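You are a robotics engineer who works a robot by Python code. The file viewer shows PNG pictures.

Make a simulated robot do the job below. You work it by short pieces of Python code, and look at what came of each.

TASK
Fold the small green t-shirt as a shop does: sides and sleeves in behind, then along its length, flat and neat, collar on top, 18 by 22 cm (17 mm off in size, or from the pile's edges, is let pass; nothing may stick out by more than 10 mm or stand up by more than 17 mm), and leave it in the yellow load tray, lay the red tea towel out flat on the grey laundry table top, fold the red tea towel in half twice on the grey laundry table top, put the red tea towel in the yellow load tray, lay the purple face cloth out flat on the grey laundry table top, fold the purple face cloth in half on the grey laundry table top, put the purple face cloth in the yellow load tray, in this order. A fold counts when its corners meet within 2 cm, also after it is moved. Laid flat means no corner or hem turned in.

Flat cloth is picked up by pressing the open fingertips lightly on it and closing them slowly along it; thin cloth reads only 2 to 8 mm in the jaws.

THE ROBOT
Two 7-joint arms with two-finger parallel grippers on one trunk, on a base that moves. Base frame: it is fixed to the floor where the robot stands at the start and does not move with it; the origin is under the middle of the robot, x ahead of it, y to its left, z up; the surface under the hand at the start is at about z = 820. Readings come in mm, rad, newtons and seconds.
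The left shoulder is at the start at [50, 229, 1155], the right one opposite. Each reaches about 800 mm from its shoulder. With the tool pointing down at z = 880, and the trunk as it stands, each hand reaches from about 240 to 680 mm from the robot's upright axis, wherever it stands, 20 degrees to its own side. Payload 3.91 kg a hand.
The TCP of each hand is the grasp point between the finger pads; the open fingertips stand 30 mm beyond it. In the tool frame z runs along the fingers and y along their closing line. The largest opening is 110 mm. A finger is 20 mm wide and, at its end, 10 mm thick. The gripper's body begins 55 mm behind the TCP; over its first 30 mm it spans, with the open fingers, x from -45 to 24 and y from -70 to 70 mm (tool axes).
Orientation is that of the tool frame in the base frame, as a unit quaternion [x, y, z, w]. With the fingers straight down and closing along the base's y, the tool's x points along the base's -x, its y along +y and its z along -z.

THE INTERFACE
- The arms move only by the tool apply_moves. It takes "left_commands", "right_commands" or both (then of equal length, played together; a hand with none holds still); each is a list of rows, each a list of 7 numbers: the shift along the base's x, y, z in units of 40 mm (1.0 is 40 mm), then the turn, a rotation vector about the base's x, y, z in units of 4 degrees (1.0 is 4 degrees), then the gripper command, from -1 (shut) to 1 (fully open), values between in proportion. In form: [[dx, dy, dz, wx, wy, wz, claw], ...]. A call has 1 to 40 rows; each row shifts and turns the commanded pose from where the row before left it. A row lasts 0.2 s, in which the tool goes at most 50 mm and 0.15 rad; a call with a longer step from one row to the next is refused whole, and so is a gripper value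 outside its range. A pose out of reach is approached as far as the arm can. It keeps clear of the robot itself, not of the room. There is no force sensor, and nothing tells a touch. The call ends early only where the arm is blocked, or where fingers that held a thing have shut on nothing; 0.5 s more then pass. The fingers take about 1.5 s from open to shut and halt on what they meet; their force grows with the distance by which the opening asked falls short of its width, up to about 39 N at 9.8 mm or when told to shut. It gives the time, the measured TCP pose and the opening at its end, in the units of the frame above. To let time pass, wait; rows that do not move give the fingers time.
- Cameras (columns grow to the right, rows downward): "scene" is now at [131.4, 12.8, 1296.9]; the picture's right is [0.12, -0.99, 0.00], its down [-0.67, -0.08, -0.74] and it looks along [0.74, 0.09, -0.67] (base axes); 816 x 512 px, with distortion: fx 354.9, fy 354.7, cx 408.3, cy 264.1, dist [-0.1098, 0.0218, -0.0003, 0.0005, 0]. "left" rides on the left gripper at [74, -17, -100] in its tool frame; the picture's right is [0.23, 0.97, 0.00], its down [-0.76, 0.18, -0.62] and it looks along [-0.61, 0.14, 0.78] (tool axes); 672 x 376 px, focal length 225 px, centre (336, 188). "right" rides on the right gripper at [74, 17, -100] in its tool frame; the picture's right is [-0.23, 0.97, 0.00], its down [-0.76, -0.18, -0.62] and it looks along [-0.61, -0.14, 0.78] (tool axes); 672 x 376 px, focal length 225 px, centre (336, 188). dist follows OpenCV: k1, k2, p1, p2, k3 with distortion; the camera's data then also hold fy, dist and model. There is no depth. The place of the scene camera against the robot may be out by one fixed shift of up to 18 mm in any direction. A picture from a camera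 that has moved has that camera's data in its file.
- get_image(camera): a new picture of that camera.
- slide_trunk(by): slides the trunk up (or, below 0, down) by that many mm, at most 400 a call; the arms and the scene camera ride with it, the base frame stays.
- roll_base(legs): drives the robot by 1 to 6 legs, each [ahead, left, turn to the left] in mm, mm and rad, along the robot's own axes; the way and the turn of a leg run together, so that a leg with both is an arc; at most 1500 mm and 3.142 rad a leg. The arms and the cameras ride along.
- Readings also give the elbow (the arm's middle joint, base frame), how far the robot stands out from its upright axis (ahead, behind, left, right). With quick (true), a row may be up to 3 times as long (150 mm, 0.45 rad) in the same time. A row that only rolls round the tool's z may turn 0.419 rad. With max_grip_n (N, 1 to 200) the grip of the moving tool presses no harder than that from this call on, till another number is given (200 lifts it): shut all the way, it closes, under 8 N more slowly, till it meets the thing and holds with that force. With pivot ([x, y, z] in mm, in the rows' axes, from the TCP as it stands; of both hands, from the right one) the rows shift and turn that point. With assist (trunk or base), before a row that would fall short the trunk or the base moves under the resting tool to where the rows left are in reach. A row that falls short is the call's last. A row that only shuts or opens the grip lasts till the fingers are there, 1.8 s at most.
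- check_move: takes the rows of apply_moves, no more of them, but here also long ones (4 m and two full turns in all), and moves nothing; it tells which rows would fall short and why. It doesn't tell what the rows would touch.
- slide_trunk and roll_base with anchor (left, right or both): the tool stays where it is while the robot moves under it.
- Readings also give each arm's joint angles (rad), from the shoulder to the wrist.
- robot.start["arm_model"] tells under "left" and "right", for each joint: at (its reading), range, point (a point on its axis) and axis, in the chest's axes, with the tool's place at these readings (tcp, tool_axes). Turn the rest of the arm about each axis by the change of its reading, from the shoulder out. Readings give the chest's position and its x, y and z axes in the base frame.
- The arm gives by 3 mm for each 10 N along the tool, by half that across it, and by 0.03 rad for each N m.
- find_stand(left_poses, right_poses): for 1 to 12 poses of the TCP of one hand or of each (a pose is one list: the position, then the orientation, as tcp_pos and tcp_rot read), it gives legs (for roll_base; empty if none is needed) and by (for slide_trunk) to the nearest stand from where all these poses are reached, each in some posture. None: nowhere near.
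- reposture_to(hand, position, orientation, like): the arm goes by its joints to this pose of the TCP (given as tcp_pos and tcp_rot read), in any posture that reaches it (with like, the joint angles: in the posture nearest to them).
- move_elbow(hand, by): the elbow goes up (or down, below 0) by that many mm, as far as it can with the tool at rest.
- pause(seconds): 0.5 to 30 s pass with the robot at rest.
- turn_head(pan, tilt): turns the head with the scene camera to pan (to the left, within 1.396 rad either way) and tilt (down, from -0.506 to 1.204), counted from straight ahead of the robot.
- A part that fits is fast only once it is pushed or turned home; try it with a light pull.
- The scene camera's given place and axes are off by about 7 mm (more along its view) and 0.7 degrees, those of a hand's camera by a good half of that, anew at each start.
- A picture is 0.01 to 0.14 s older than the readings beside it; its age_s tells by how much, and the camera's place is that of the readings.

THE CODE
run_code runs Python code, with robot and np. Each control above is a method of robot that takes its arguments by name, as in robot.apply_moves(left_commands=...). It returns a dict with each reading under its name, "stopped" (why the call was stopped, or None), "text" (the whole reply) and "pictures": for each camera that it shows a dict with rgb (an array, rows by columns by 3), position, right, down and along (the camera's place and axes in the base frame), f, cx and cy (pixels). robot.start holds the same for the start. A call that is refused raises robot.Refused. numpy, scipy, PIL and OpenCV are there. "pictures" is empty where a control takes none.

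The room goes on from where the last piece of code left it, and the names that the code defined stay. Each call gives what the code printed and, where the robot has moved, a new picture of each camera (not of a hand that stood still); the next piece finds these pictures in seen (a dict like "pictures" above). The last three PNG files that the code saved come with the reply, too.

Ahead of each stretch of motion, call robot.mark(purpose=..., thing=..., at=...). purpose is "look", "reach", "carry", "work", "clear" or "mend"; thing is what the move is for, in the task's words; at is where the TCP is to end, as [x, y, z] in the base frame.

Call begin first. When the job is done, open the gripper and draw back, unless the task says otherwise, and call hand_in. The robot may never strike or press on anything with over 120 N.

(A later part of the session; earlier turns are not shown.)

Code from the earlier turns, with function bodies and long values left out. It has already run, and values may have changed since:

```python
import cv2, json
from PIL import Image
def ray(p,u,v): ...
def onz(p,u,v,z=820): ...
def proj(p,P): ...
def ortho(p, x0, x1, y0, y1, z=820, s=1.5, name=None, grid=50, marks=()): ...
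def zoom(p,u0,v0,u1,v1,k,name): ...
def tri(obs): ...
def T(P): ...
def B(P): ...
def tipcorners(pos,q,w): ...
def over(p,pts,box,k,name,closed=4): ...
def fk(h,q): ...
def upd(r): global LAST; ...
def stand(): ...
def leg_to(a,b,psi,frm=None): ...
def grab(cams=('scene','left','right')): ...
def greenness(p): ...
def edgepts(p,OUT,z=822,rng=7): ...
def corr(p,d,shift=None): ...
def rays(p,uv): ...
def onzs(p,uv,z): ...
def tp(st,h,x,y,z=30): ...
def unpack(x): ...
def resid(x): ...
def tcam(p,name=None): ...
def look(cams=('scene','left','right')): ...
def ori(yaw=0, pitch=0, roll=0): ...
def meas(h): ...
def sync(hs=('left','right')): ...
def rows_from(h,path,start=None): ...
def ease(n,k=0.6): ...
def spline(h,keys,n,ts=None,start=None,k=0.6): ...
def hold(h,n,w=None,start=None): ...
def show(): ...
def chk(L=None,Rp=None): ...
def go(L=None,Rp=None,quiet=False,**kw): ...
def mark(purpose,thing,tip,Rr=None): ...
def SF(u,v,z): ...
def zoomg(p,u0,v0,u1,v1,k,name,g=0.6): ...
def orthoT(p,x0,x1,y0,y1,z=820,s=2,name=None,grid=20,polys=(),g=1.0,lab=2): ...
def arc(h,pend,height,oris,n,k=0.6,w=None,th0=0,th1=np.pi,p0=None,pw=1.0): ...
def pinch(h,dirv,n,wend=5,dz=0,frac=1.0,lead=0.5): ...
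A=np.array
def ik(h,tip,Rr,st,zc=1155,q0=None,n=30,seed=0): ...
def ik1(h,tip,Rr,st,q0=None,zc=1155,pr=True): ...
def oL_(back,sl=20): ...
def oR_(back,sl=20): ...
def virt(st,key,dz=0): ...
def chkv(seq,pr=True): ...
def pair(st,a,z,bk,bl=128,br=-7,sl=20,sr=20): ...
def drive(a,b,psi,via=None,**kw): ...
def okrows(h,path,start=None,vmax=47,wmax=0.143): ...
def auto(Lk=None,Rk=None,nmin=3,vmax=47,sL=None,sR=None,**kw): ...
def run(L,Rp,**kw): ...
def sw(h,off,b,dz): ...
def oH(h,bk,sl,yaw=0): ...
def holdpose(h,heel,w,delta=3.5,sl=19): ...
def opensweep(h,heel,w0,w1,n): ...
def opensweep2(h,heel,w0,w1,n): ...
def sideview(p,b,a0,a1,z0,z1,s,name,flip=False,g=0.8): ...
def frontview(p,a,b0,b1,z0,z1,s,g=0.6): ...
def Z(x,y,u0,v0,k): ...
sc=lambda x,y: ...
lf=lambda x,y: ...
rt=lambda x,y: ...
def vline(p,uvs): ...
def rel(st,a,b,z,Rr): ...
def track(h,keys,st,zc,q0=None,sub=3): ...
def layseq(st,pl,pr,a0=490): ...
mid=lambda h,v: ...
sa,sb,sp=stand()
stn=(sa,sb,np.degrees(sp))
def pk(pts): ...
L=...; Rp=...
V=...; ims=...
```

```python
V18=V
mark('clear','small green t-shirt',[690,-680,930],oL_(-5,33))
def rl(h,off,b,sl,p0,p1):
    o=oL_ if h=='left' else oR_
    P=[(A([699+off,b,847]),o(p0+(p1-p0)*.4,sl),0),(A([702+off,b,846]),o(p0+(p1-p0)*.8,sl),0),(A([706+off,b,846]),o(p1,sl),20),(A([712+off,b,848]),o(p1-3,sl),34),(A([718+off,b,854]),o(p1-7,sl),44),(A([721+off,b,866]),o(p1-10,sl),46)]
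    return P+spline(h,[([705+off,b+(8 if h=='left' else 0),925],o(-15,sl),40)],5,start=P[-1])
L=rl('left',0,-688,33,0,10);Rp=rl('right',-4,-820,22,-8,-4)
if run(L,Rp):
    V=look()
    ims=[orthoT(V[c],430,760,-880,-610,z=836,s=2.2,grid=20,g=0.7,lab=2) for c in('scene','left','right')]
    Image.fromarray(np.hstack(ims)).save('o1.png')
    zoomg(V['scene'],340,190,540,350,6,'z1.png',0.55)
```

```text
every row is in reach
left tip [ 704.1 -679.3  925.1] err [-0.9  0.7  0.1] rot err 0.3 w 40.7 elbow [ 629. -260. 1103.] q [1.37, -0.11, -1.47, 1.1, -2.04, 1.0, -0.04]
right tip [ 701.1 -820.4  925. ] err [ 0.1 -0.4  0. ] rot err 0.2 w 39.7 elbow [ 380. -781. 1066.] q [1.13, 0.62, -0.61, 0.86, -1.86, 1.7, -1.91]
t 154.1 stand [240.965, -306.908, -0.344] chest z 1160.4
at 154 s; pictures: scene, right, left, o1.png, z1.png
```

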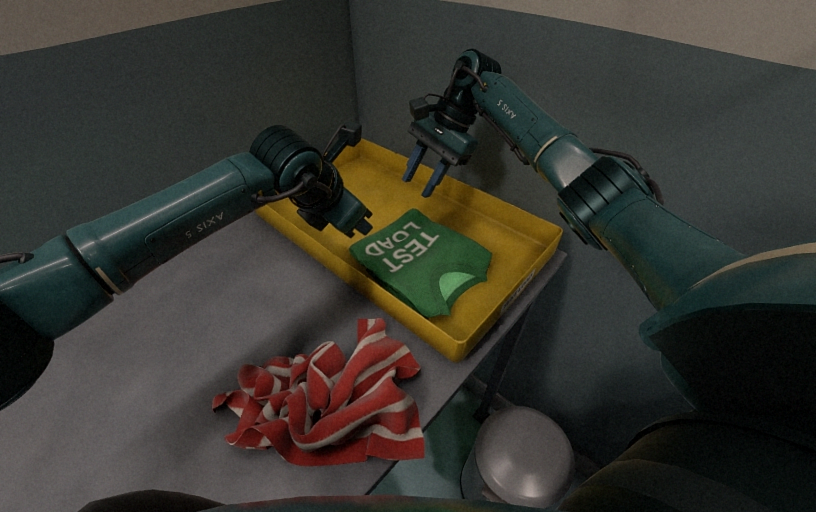

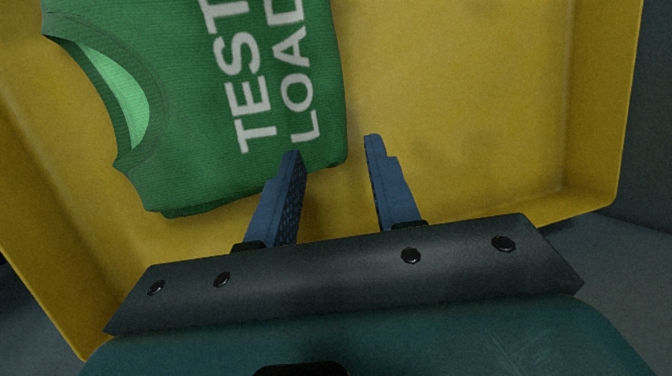

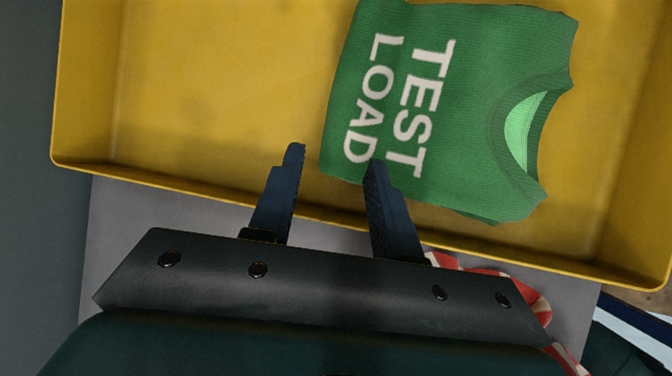

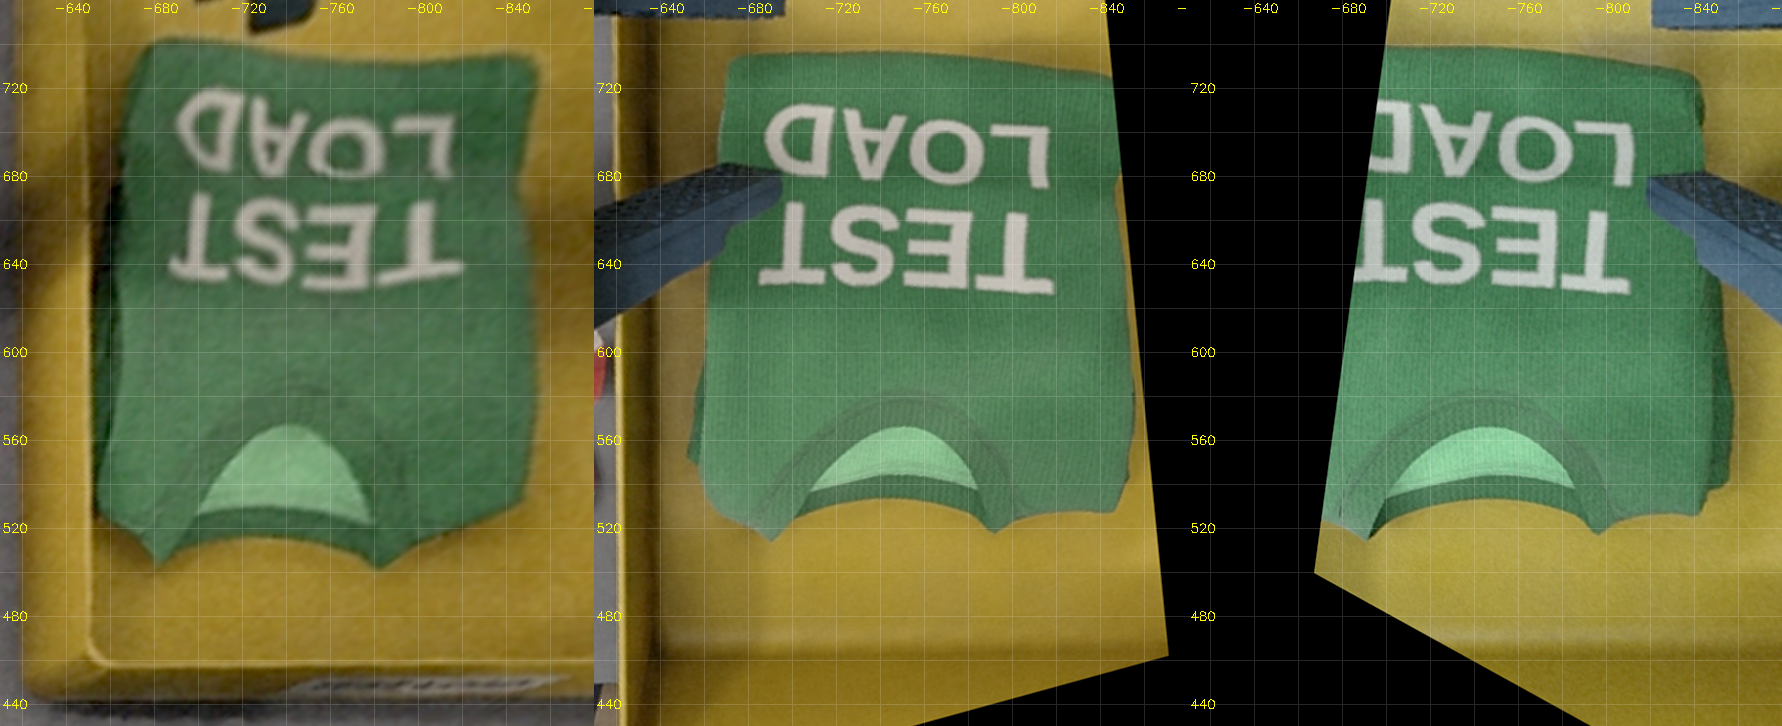

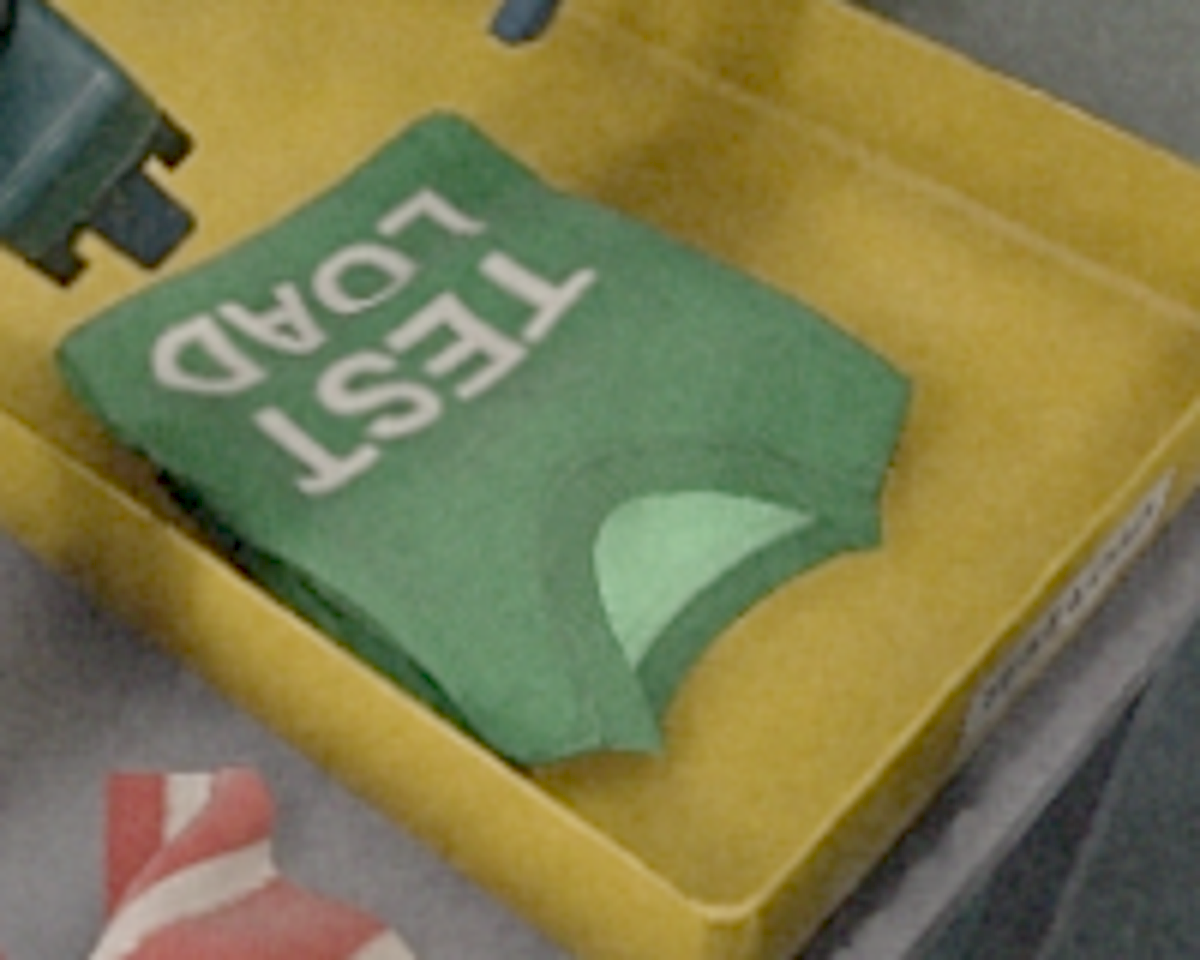

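```python
V19=V
for c in V: print(c,V[c]['position'])
# tray rim as a common reference
ims=[orthoT(V[c],430,1040,-980,-600,z=870,s=1.5,grid=20,g=0.7,lab=3) for c in('scene','left','right')]
Image.fromarray(np.hstack(ims)).save('o1.png')
zoomg(V['left'],300,0,600,240,4,'z1.png',0.8);zoomg(V['right'],30,0,370,240,4,'z2.png',0.7)
```

```text
scene [ 327.9 -390.8 1291.1]
left [ 683.8 -677.2 1070.4]
right [ 681.7 -801.6 1066.1]
at 154 s; pictures: o1.png, z1.png, z2.png
```

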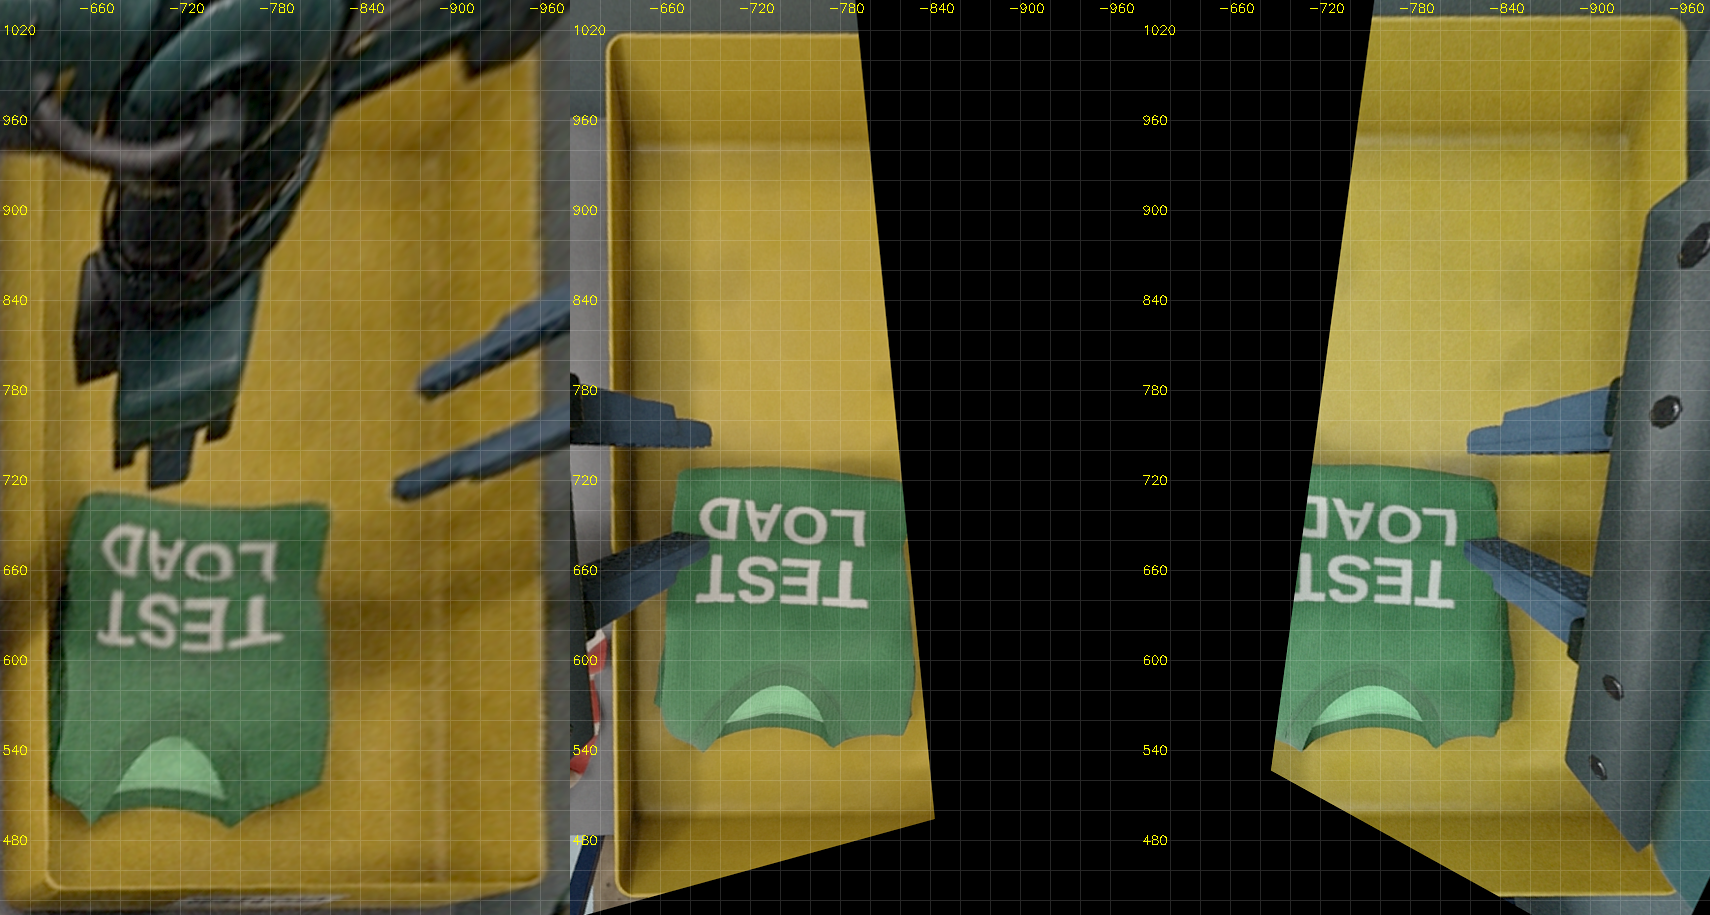

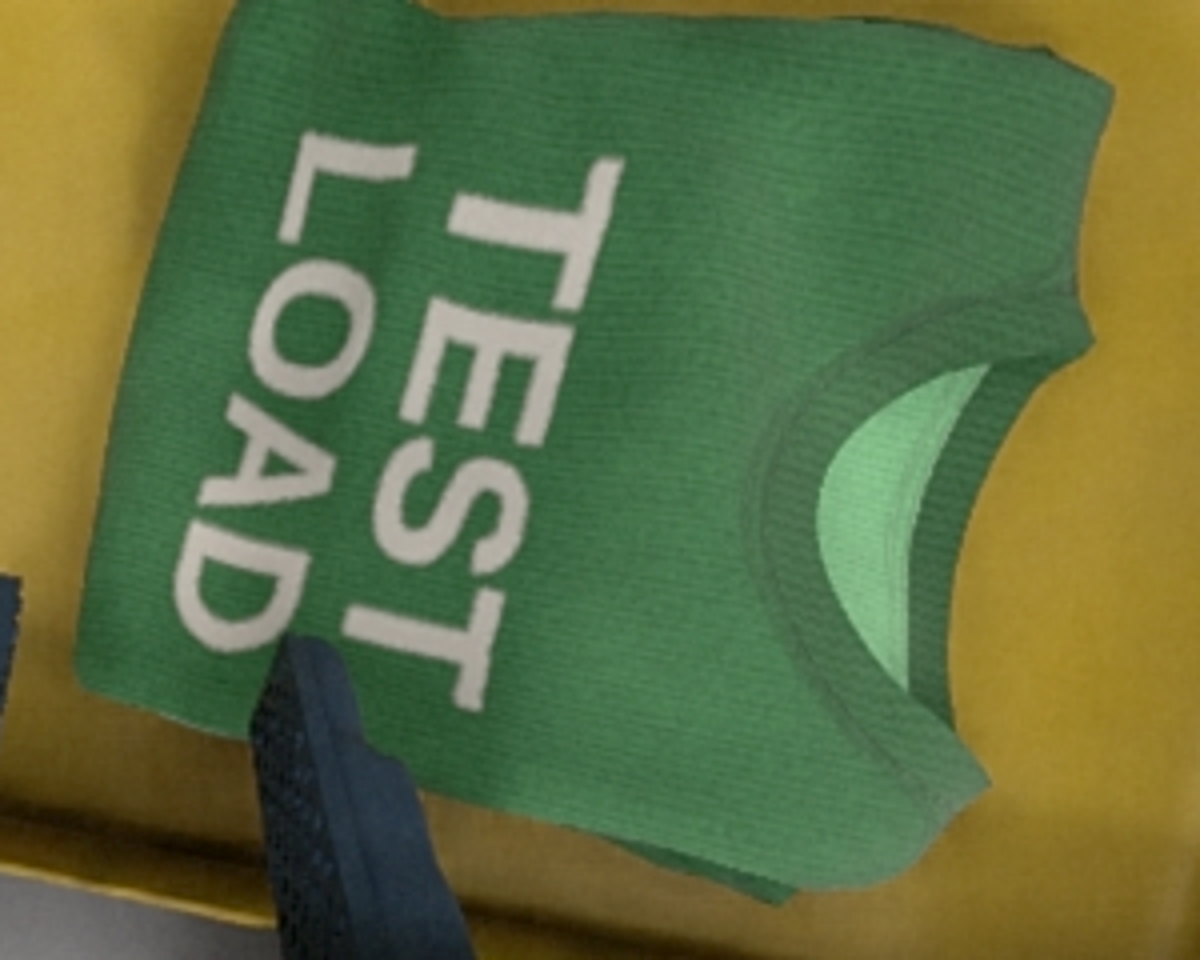

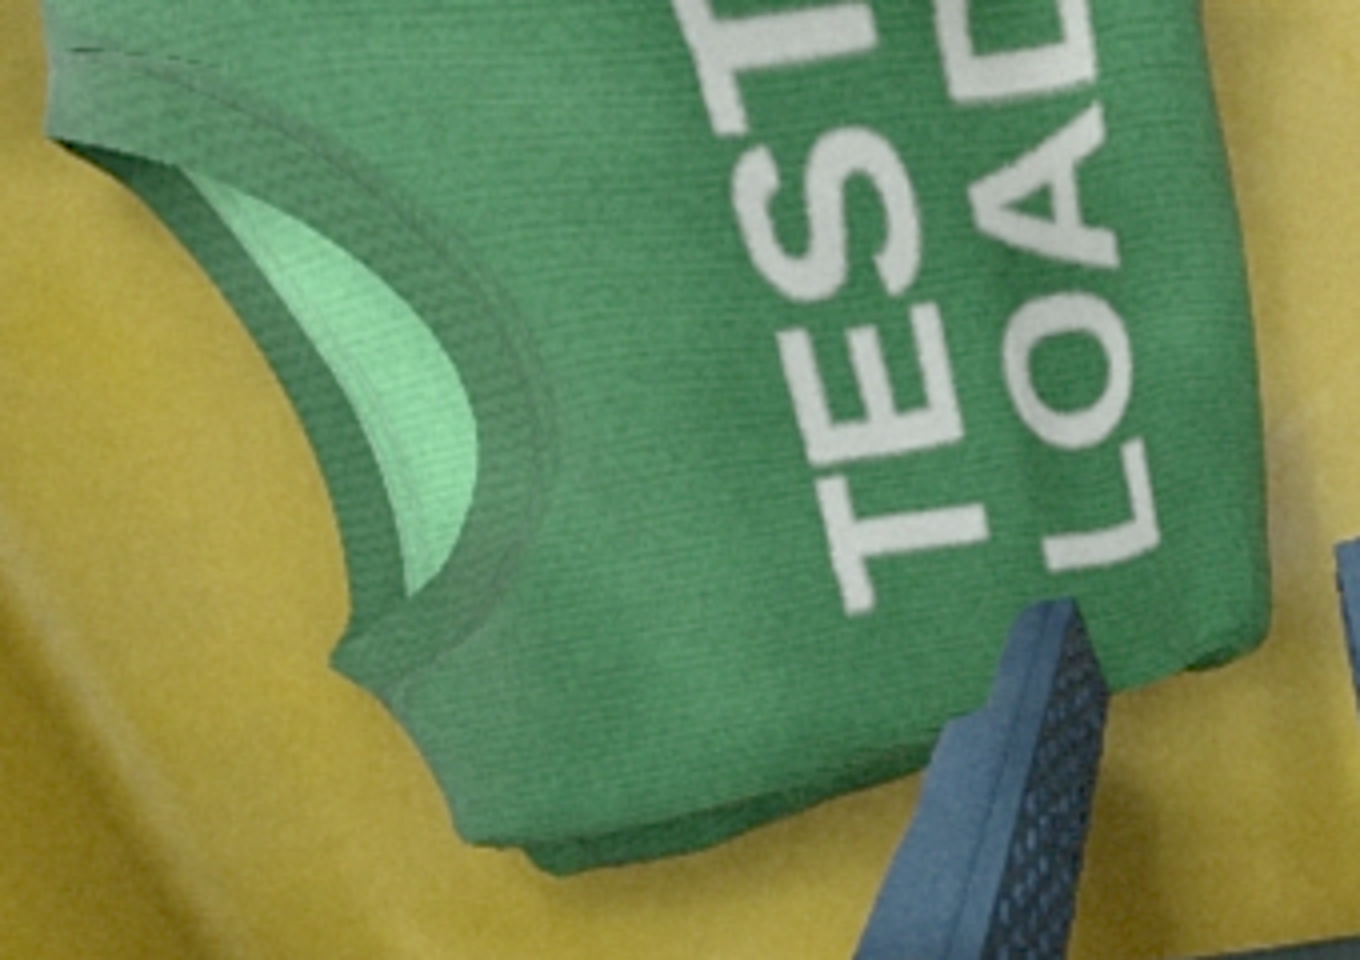

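```python
def shifted(p,d):
    q=dict(p);q['position']=p['position']+A(d,float);return q
from scipy.ndimage import gaussian_filter,uniform_filter
def sweep(p,q,x0,x1,y0,y1,zs,s=1.5,win=5,hp=3):
    sc=[]
    for z in zs:
        I=[]
        for c in(p,q):
            im=ortho(c,x0,x1,y0,y1,z=z,s=s,grid=0).astype(float).mean(-1);valid=im>1
            im=np.log(im+5);im=gaussian_filter(im,0.6)-gaussian_filter(im,hp*s);I.append(im*valid)
        n=gaussian_filter(I[0]*I[1],win*s)/np.sqrt(gaussian_filter(I[0]**2,win*s)*gaussian_filter(I[1]**2,win*s)+1e-9);sc.append(n)
    sc=np.array(sc);return np.array(zs)[sc.argmax(0)],sc.max(0)
Lc=shifted(V['left'],[3,0,-2]);Rc=shifted(V['right'],[-1,0,-6])
for nm,(l,r_,s_) in dict(T_R=((624,158),(847,612),(598,272)),T_Rstem=((456,192),(988,536),(497,250)),L_c=((303,131),(1159,547),(428,190)),E_top=((571,326),(813,464),(527,346)),Etop2=((542,446),(777,334),(478,398)),A_tip=((335,470),(968,200),(291,347)),neckL=((990,784),(46,134),(659,750)),neckR=((1095,342),(330,662),(879,544)),shR=((1114,90),(462,836),(912,380)),hemR=((1048,48),(560,876),None),vR=((990,365),(409,596),(818,516)),vL=((908,690),(182,168),(634,668))).items():
    o=[(Lc,*Z(*l,300,0,4)),(Rc,*Z(*r_,30,0,4))];X,e=tri(o)
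    print(nm,X,np.abs(e).max(),'' if s_ is None else tri([o[0],(V['scene'],*Z(*s_,340,190,6))]))
H,Cc=sweep(Lc,Rc,490,750,-870,-680,np.arange(818,866,1.0))
import matplotlib;matplotlib.use('Agg');import matplotlib.pyplot as plt
plt.figure(figsize=(8,9));plt.imshow(np.where(Cc>0.35,H,np.nan),extent=[-680,-870,490,750],cmap='turbo',vmin=820,vmax=860);plt.colorbar();plt.savefig('o1.png');plt.close()
```

```text
T_R [ 632.3 -809.   851.2] 1.9 (array([ 631.8, -813.8,  843.5]), [array([ 0.2, -0.4]), array([-0.1,  0.1])])
T_Rstem [ 665.7 -800.   846.6] 1.9 (array([ 666.6, -804.7,  838.7]), [array([ 0.2, -0.4]), array([-0.1,  0.1])])
L_c [ 703.1 -810.9  843.5] 2.0 (array([ 705.5, -814.8,  837.1]), [array([-0. ,  0.1]), array([ 0., -0.])])
E_top [ 632.8 -777.1  840.2] 1.9 (array([ 632.8, -780.1,  833.7]), [array([ 0.3, -0.3]), array([-0.1,  0.1])])
Etop2 [ 633.  -749.9  837.2] 1.4 (array([ 631.6, -753.6,  829.9]), [array([ 1.2, -1.4]), array([-0.8,  0.4])])
A_tip [ 680.  -734.2  845.8] 1.8 (array([ 683.6, -732.4,  836.9]), [array([-3.2,  3.8]), array([ 2.3, -0.9])])
neckL [ 513.7 -690.7  829.5] 0.8 (array([ 509.6, -690.9,  822.9]), [array([-0.3,  0.2]), array([ 0.1, -0.1])])
neckR [ 515.6 -795.2  827.7] 0.9 (array([ 509.3, -799.6,  817.3]), [array([-0.6,  0.6]), array([ 0.2, -0.2])])
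shR [ 537.4 -837.3  846. ] 1.7 (array([ 532. , -844.7,  837.2]), [array([ 1.3, -1.5]), array([-0.4,  0.5])])
hemR [ 543.6 -854.9  831.8] 1.3 
vR [ 538.4 -785.4  831. ] 0.5 (array([ 529.4, -793.2,  817.9]), [array([ 1.8, -1.8]), array([-0.8,  0.7])])
vL [ 545.2 -707.1  845.9] 3.4 (array([ 532.6, -709.6,  822. ]), [array([-0.5,  0.4]), array([ 0.3, -0.2])])
Traceback (most recent call last):
  File "code65", line 19, in <module>
    import matplotlib;matplotlib.use('Agg');import matplotlib.pyplot as plt
    ^^^^^^^^^^^^^^^^^
ModuleNotFoundError: No module named 'matplotlib'
at 154 s; pictures: none, as the robot has not moved
```

```python
def hmap(H,Cc,x0,x1,y0,y1,s,name,lo=820,hi=860,k=2,thr=0.35):
    im=cv2.applyColorMap(np.clip((H-lo)/(hi-lo)*255,0,255).astype(np.uint8),cv2.COLORMAP_TURBO)[...,::-1].copy();im[Cc<thr]=0
    im=cv2.resize(im,None,fx=k,fy=k,interpolation=cv2.INTER_NEAREST)
    for x in np.arange(x0+10,x1,20):
        for y in np.arange(y0+10,y1,20):
            i,j=int((x1-x)*s),int((y1-y)*s)
            if Cc[i,j]>thr: cv2.putText(im,str(int(H[i,j]-800)),(j*k-8,i*k+4),0,0.45,(0,0,0),1)
        cv2.putText(im,str(int(x)),(0,int((x1-x)*s*k)+4),0,0.4,(255,255,255),1)
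    for y in np.arange(y0+10,y1,20): cv2.putText(im,str(int(y)),(int((y1-y)*s*k)-14,10),0,0.4,(255,255,255),1)
    Image.fromarray(im).save(name)
Rc=shifted(V['right'],[1,0,-6])
H,Cc=sweep(Lc,Rc,490,750,-870,-670,np.arange(818,866,1.0))
hmap(H,Cc,490,750,-870,-670,1.5,'o1.png')
```

```text
at 154 s; pictures: o1.png
```

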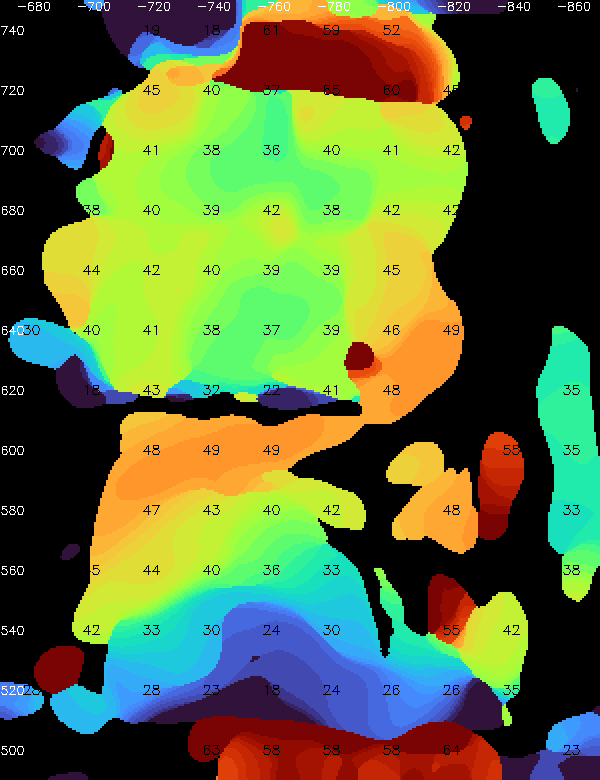

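```python
SLl,SLr=35,12
zl=823+11+10*np.sin(np.radians(SLl));zr=827+11+10*np.sin(np.radians(SLr))
kl=[([717,-692,zl+30],oL_(-6,SLl),46),([717,-692,zl],oL_(-2,SLl),44)];kr=[([710,-822,zr+30],oR_(-8,SLr+4),40),([710,-822,zr],oR_(-4,SLr),38)]
L,Rp=auto(kl,kr,nmin=8)
L2=spline('left',[([733,-692,zl+0.5],oL_(-8,SLl),13)],8,start=L[-1],k=0);R2=spline('right',[([723,-822,zr+0.5],oR_(-8,SLr),13)],8,start=Rp[-1],k=0)
r=chk(L+L2,Rp+R2)
if 'every row' in r['text']:
    mark('mend','small green t-shirt',[717,-692,zl],oL_(-2,SLl))
    go(L,Rp);V=look()
    ims=[orthoT(V[c],430,760,-880,-610,z=836,s=2.2,grid=20,g=0.7,lab=2) for c in('scene','left','right')]
    Image.fromarray(np.hstack(ims)).save('o1.png')
```

```text
every row is in reach
left tip [ 715.5 -691.2  840.1] err [-1.5  0.8  0.4] rot err 0.4 w 43.7 elbow [ 595. -290. 1060.] q [1.21, -0.24, -1.37, 0.66, -1.8, 0.88, -0.44]
right tip [ 709.7 -822.2  840.1] err [-0.3 -0.2  0. ] rot err 0.1 w 39.7 elbow [ 420. -748. 1065.] q [1.18, 0.46, -0.79, 0.59, -2.03, 1.59, -1.94]
t 156.8 stand [240.965, -306.908, -0.344] chest z 1160.4
at 157 s; pictures: scene, right, left, o1.png
```

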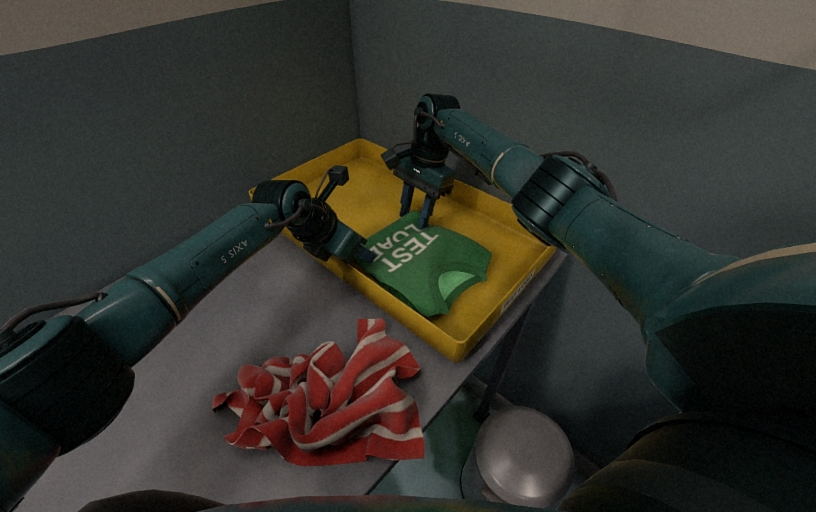

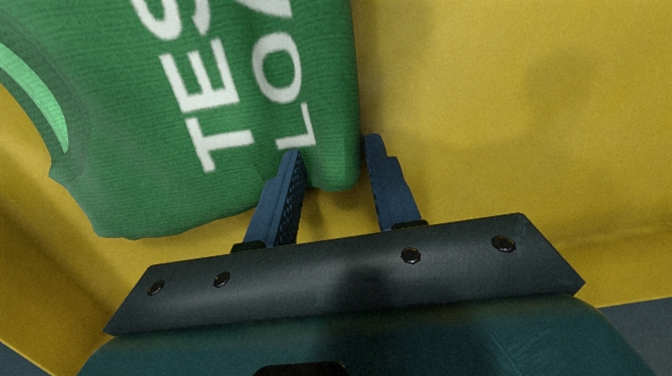

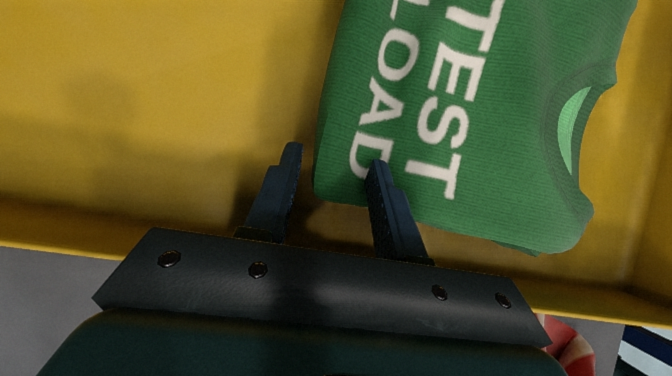

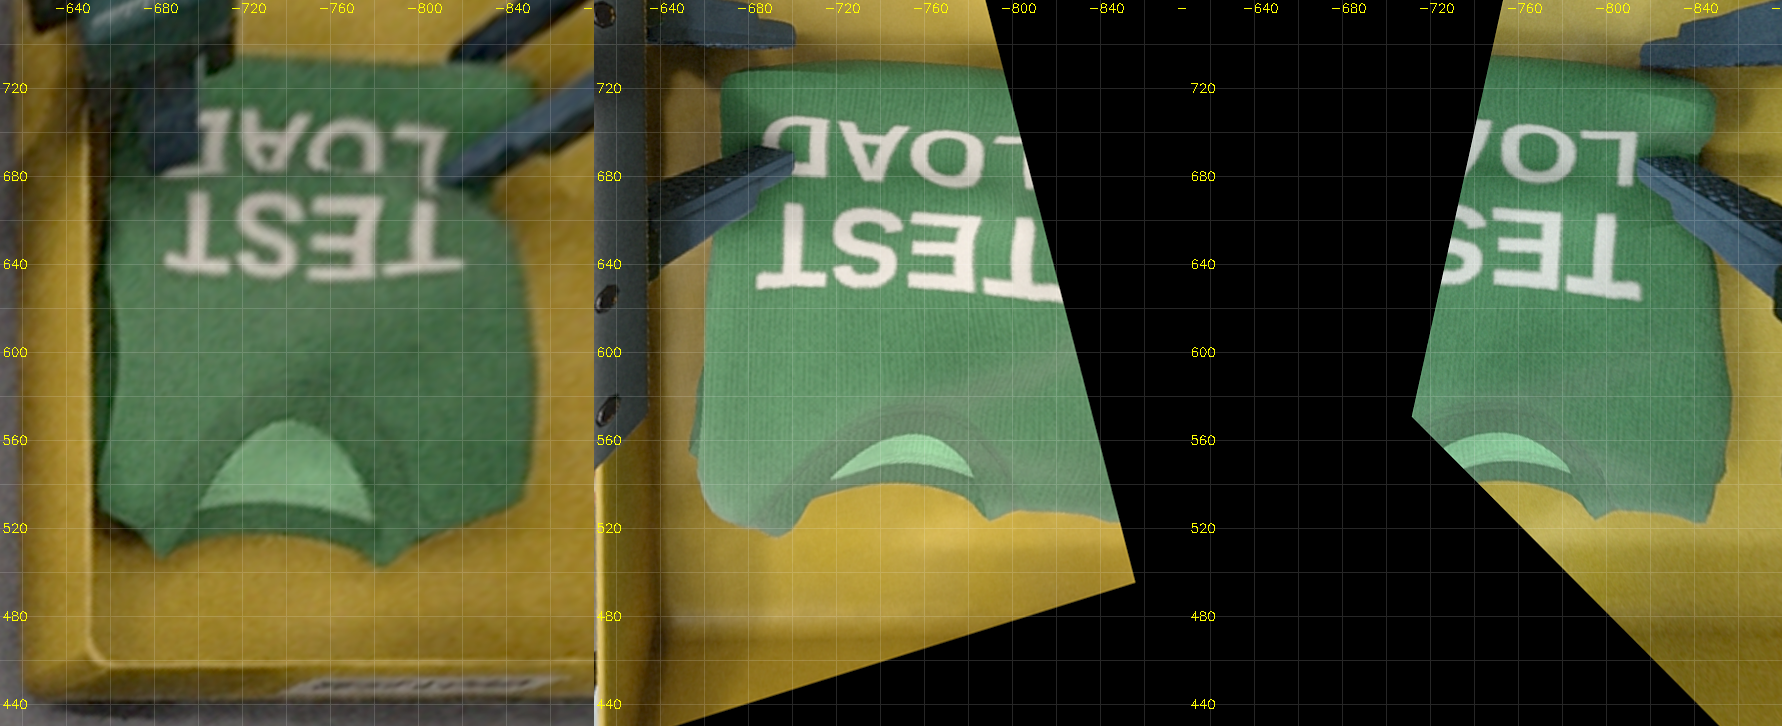

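```python
show()
print(len(L2), [ (np.round(p[0],1),p[2]) for p in L2])
print(len(R2), [ (np.round(p[0],1),p[2]) for p in R2])
V=look()
from PIL import Image
for k in V: print(k, V[k].keys())
```

```text
left tip [ 715.5 -691.2  840.1] err [-1.5  0.8  0.4] rot err 0.4 w 43.7 elbow [ 595. -290. 1060.] q [1.21, -0.24, -1.37, 0.66, -1.8, 0.88, -0.44]
right tip [ 709.7 -822.2  840.1] err [-0.3 -0.2  0. ] rot err 0.1 w 39.7 elbow [ 420. -748. 1065.] q [1.18, 0.46, -0.79, 0.59, -2.03, 1.59, -1.94]
t 156.8 stand [240.965, -306.908, -0.344] chest z 1160.4
8 [(array([ 719. , -692. ,  839.8]), np.float64(40.125)), (array([ 721. , -692. ,  839.9]), np.float64(36.25)), (array([ 723. , -692. ,  839.9]), np.float64(32.375)), (array([ 725., -692.,  840.]), np.float64(28.5)), (array([ 727., -692.,  840.]), np.float64(24.625)), (array([ 729. , -692. ,  840.1]), np.float64(20.75)), (array([ 731. , -692. ,  840.2]), np.float64(16.875)), (array([ 733. , -692. ,  840.2]), np.float64(13.0))]
8 [(array([ 711.6, -822. ,  840.1]), np.float64(34.875)), (array([ 713.2, -822. ,  840.2]), np.float64(31.75)), (array([ 714.9, -822. ,  840.3]), np.float64(28.625)), (array([ 716.5, -822. ,  840.3]), np.float64(25.5)), (array([ 718.1, -822. ,  840.4]), np.float64(22.375)), (array([ 719.8, -822. ,  840.5]), np.float64(19.25)), (array([ 721.4, -822. ,  840.5]), np.float64(16.125)), (array([ 723. , -822. ,  840.6]), np.float64(13.0))]
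scene dict_keys(['position', 'right', 'down', 'along', 'f', 'cx', 'cy', 'fy', 'dist', 'model', 'age_s', 'rgb', 'name', 'st'])
left dict_keys(['position', 'right', 'down', 'along', 'f', 'cx', 'cy', 'age_s', 'rgb', 'name', 'st'])
right dict_keys(['position', 'right', 'down', 'along', 'f', 'cx', 'cy', 'age_s', 'rgb', 'name', 'st'])
at 157 s; pictures: none, as the robot has not moved
```

```python
for k in V: Image.fromarray(V[k]['rgb']).resize((V[k]['rgb'].shape[1]*3//2,V[k]['rgb'].shape[0]*3//2),Image.LANCZOS).save(f'cur_{k}.png')
```

```text
at 157 s; pictures: cur_scene.png, cur_left.png, cur_right.png
```

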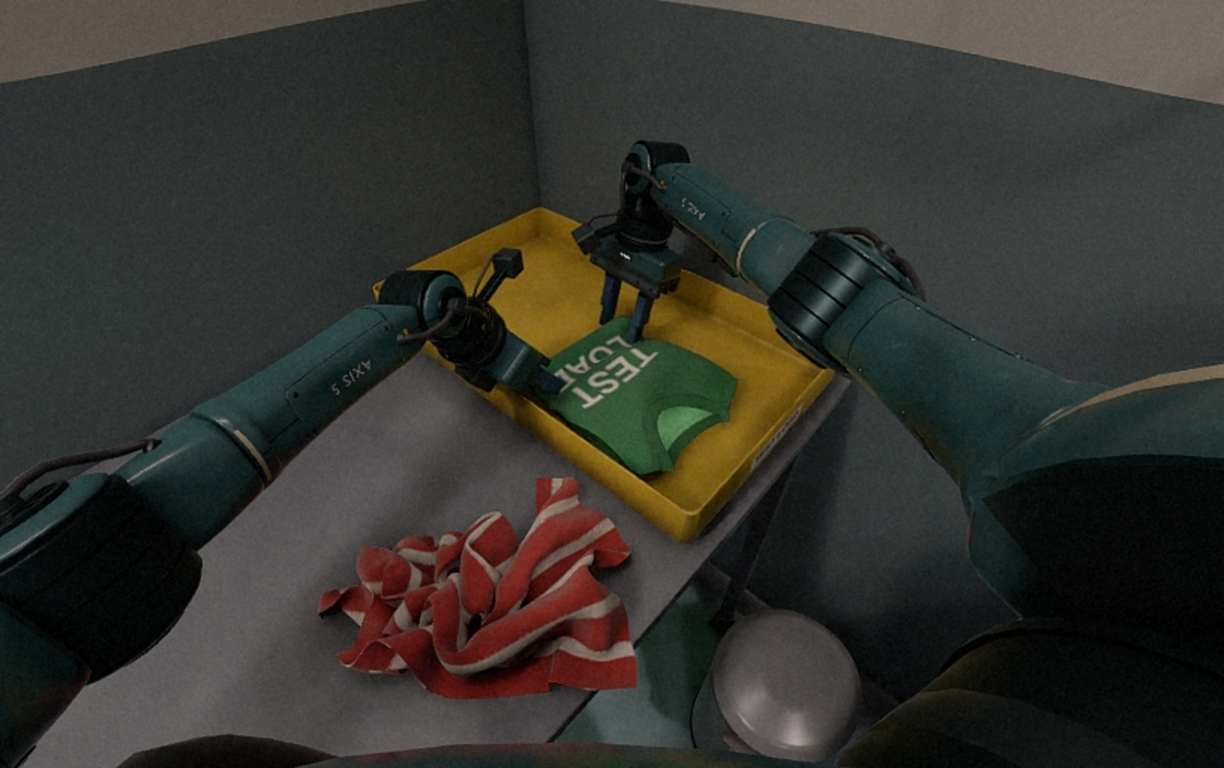

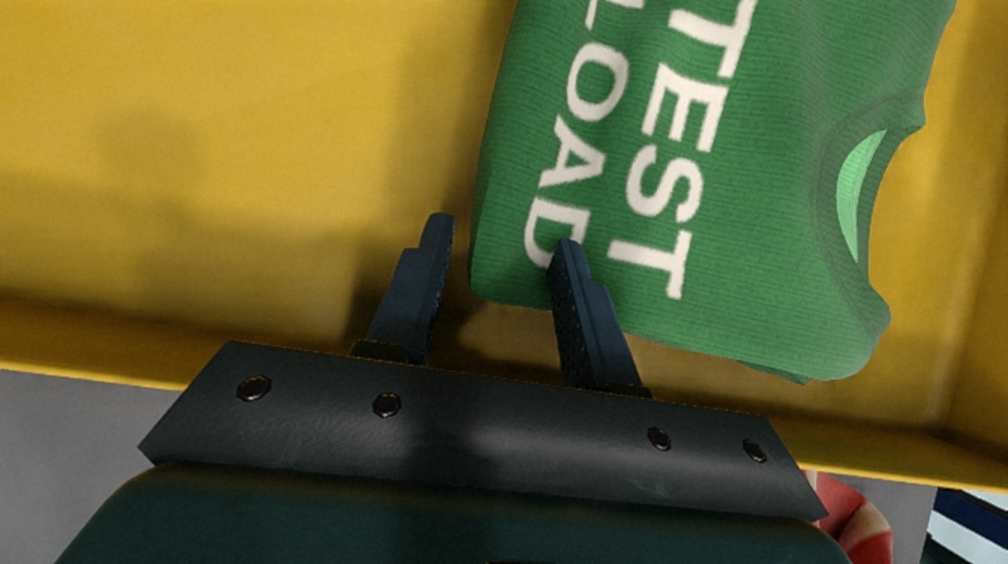

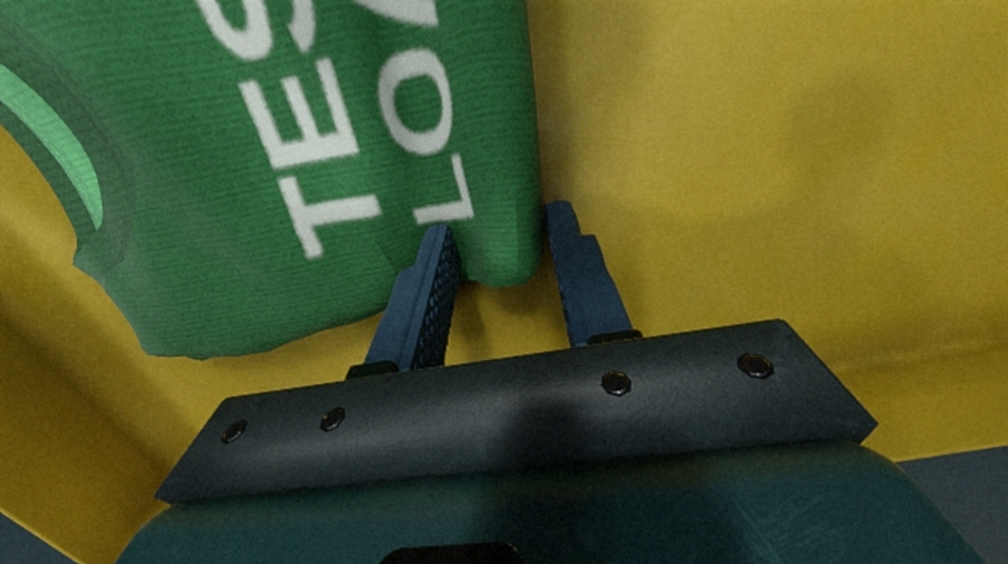

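```python
V20=V
mark('mend','small green t-shirt',L2[-1][0],L2[-1][1])
go(L2,R2)
V21=look()
a=orthoT(V20['scene'],470,790,-900,-620,z=838,s=2.2,g=0.7);b=orthoT(V21['scene'],470,790,-900,-620,z=838,s=2.2,g=0.7)
Image.fromarray(np.hstack([a,b])).save('o.png')
```

```text
left tip [ 731.9 -691.2  840.2] err [-1.1  0.8 -0. ] rot err 0.2 w 11.1 elbow [ 597. -289. 1063.] q [1.22, -0.24, -1.42, 0.67, -1.87, 0.83, -0.41]
right tip [ 722.6 -821.1  840.5] err [-0.4  0.9 -0. ] rot err 0.3 w 11.8 elbow [ 416. -748. 1061.] q [1.16, 0.47, -0.78, 0.62, -2.02, 1.53, -1.94]
t 158.9 stand [240.965, -306.908, -0.344] chest z 1160.4
at 161 s; pictures: scene, right, left, o.png
```

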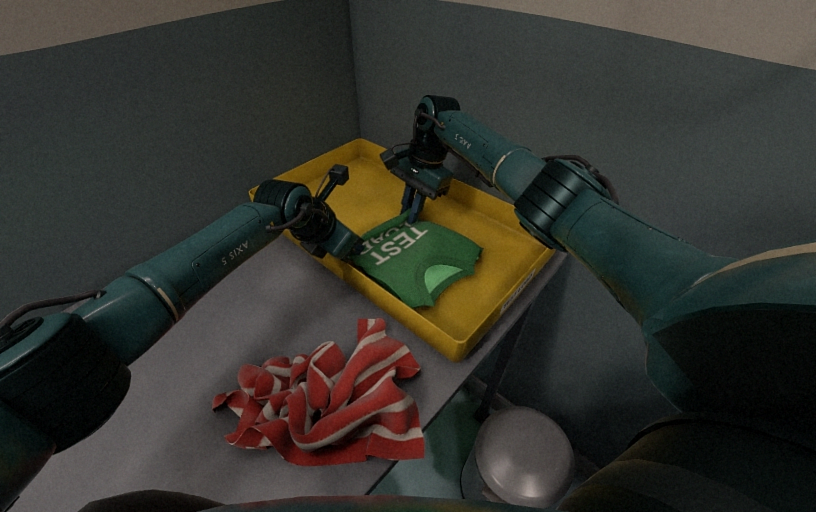

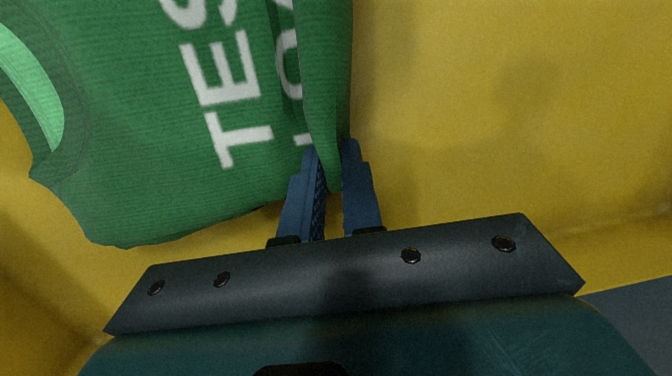

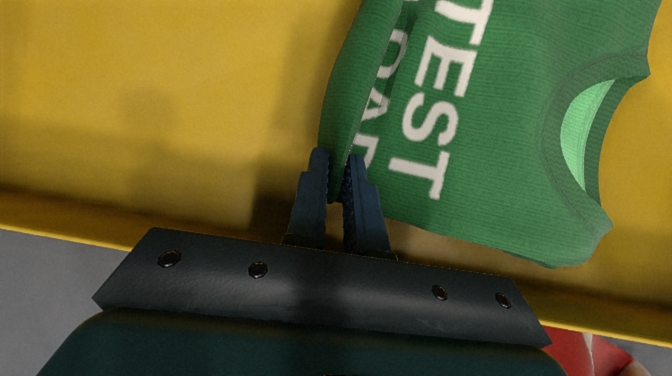

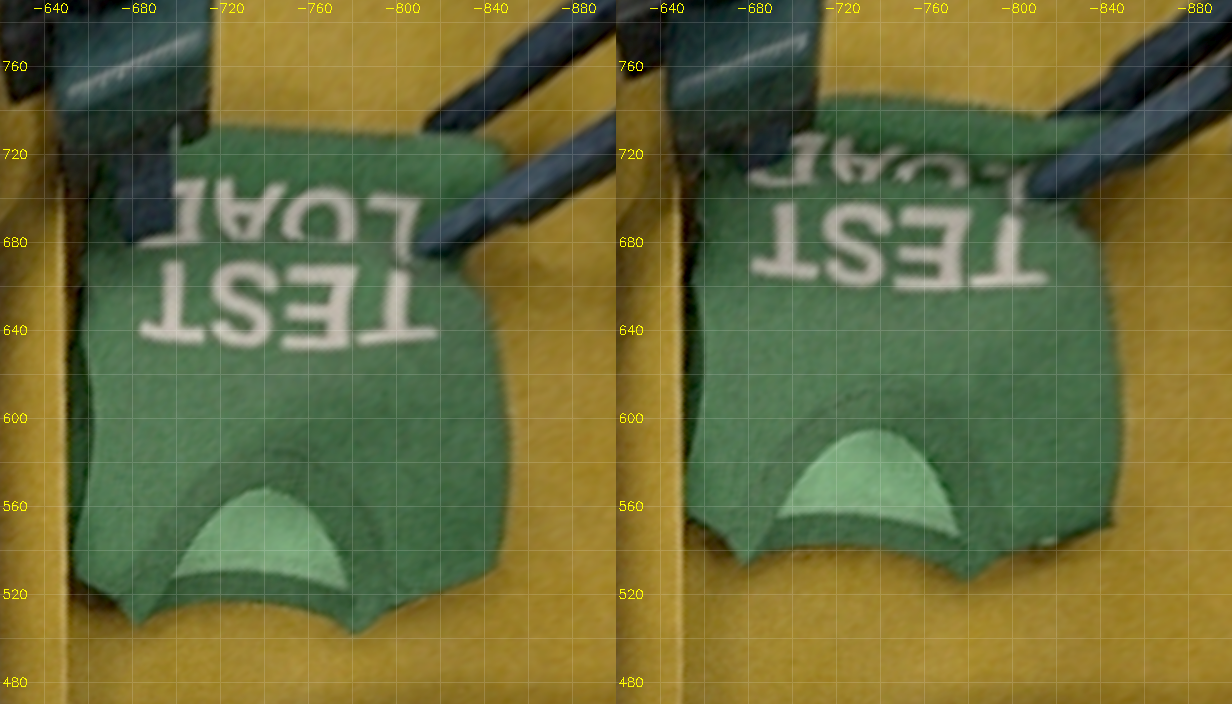

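```python
a=orthoT(V20['left'],490,790,-900,-620,z=830,s=2.2,g=0.7);b=orthoT(V21['left'],490,790,-900,-620,z=830,s=2.2,g=0.7)
Image.fromarray(np.hstack([a,b])).save('o.png')
a=orthoT(V20['right'],490,790,-900,-620,z=830,s=2.2,g=0.7);b=orthoT(V21['right'],490,790,-900,-620,z=830,s=2.2,g=0.7)
Image.fromarray(np.hstack([a,b])).save('o2.png')
zoomg(V21['scene'],340,190,500,320,7,'z.png')
for k in V21: print(k,V21[k]['position'].round())
```

```text
scene [ 328. -391. 1291.]
left [ 729. -685.  987.]
right [ 721. -778.  977.]
at 161 s; pictures: o.png, o2.png, z.png
```

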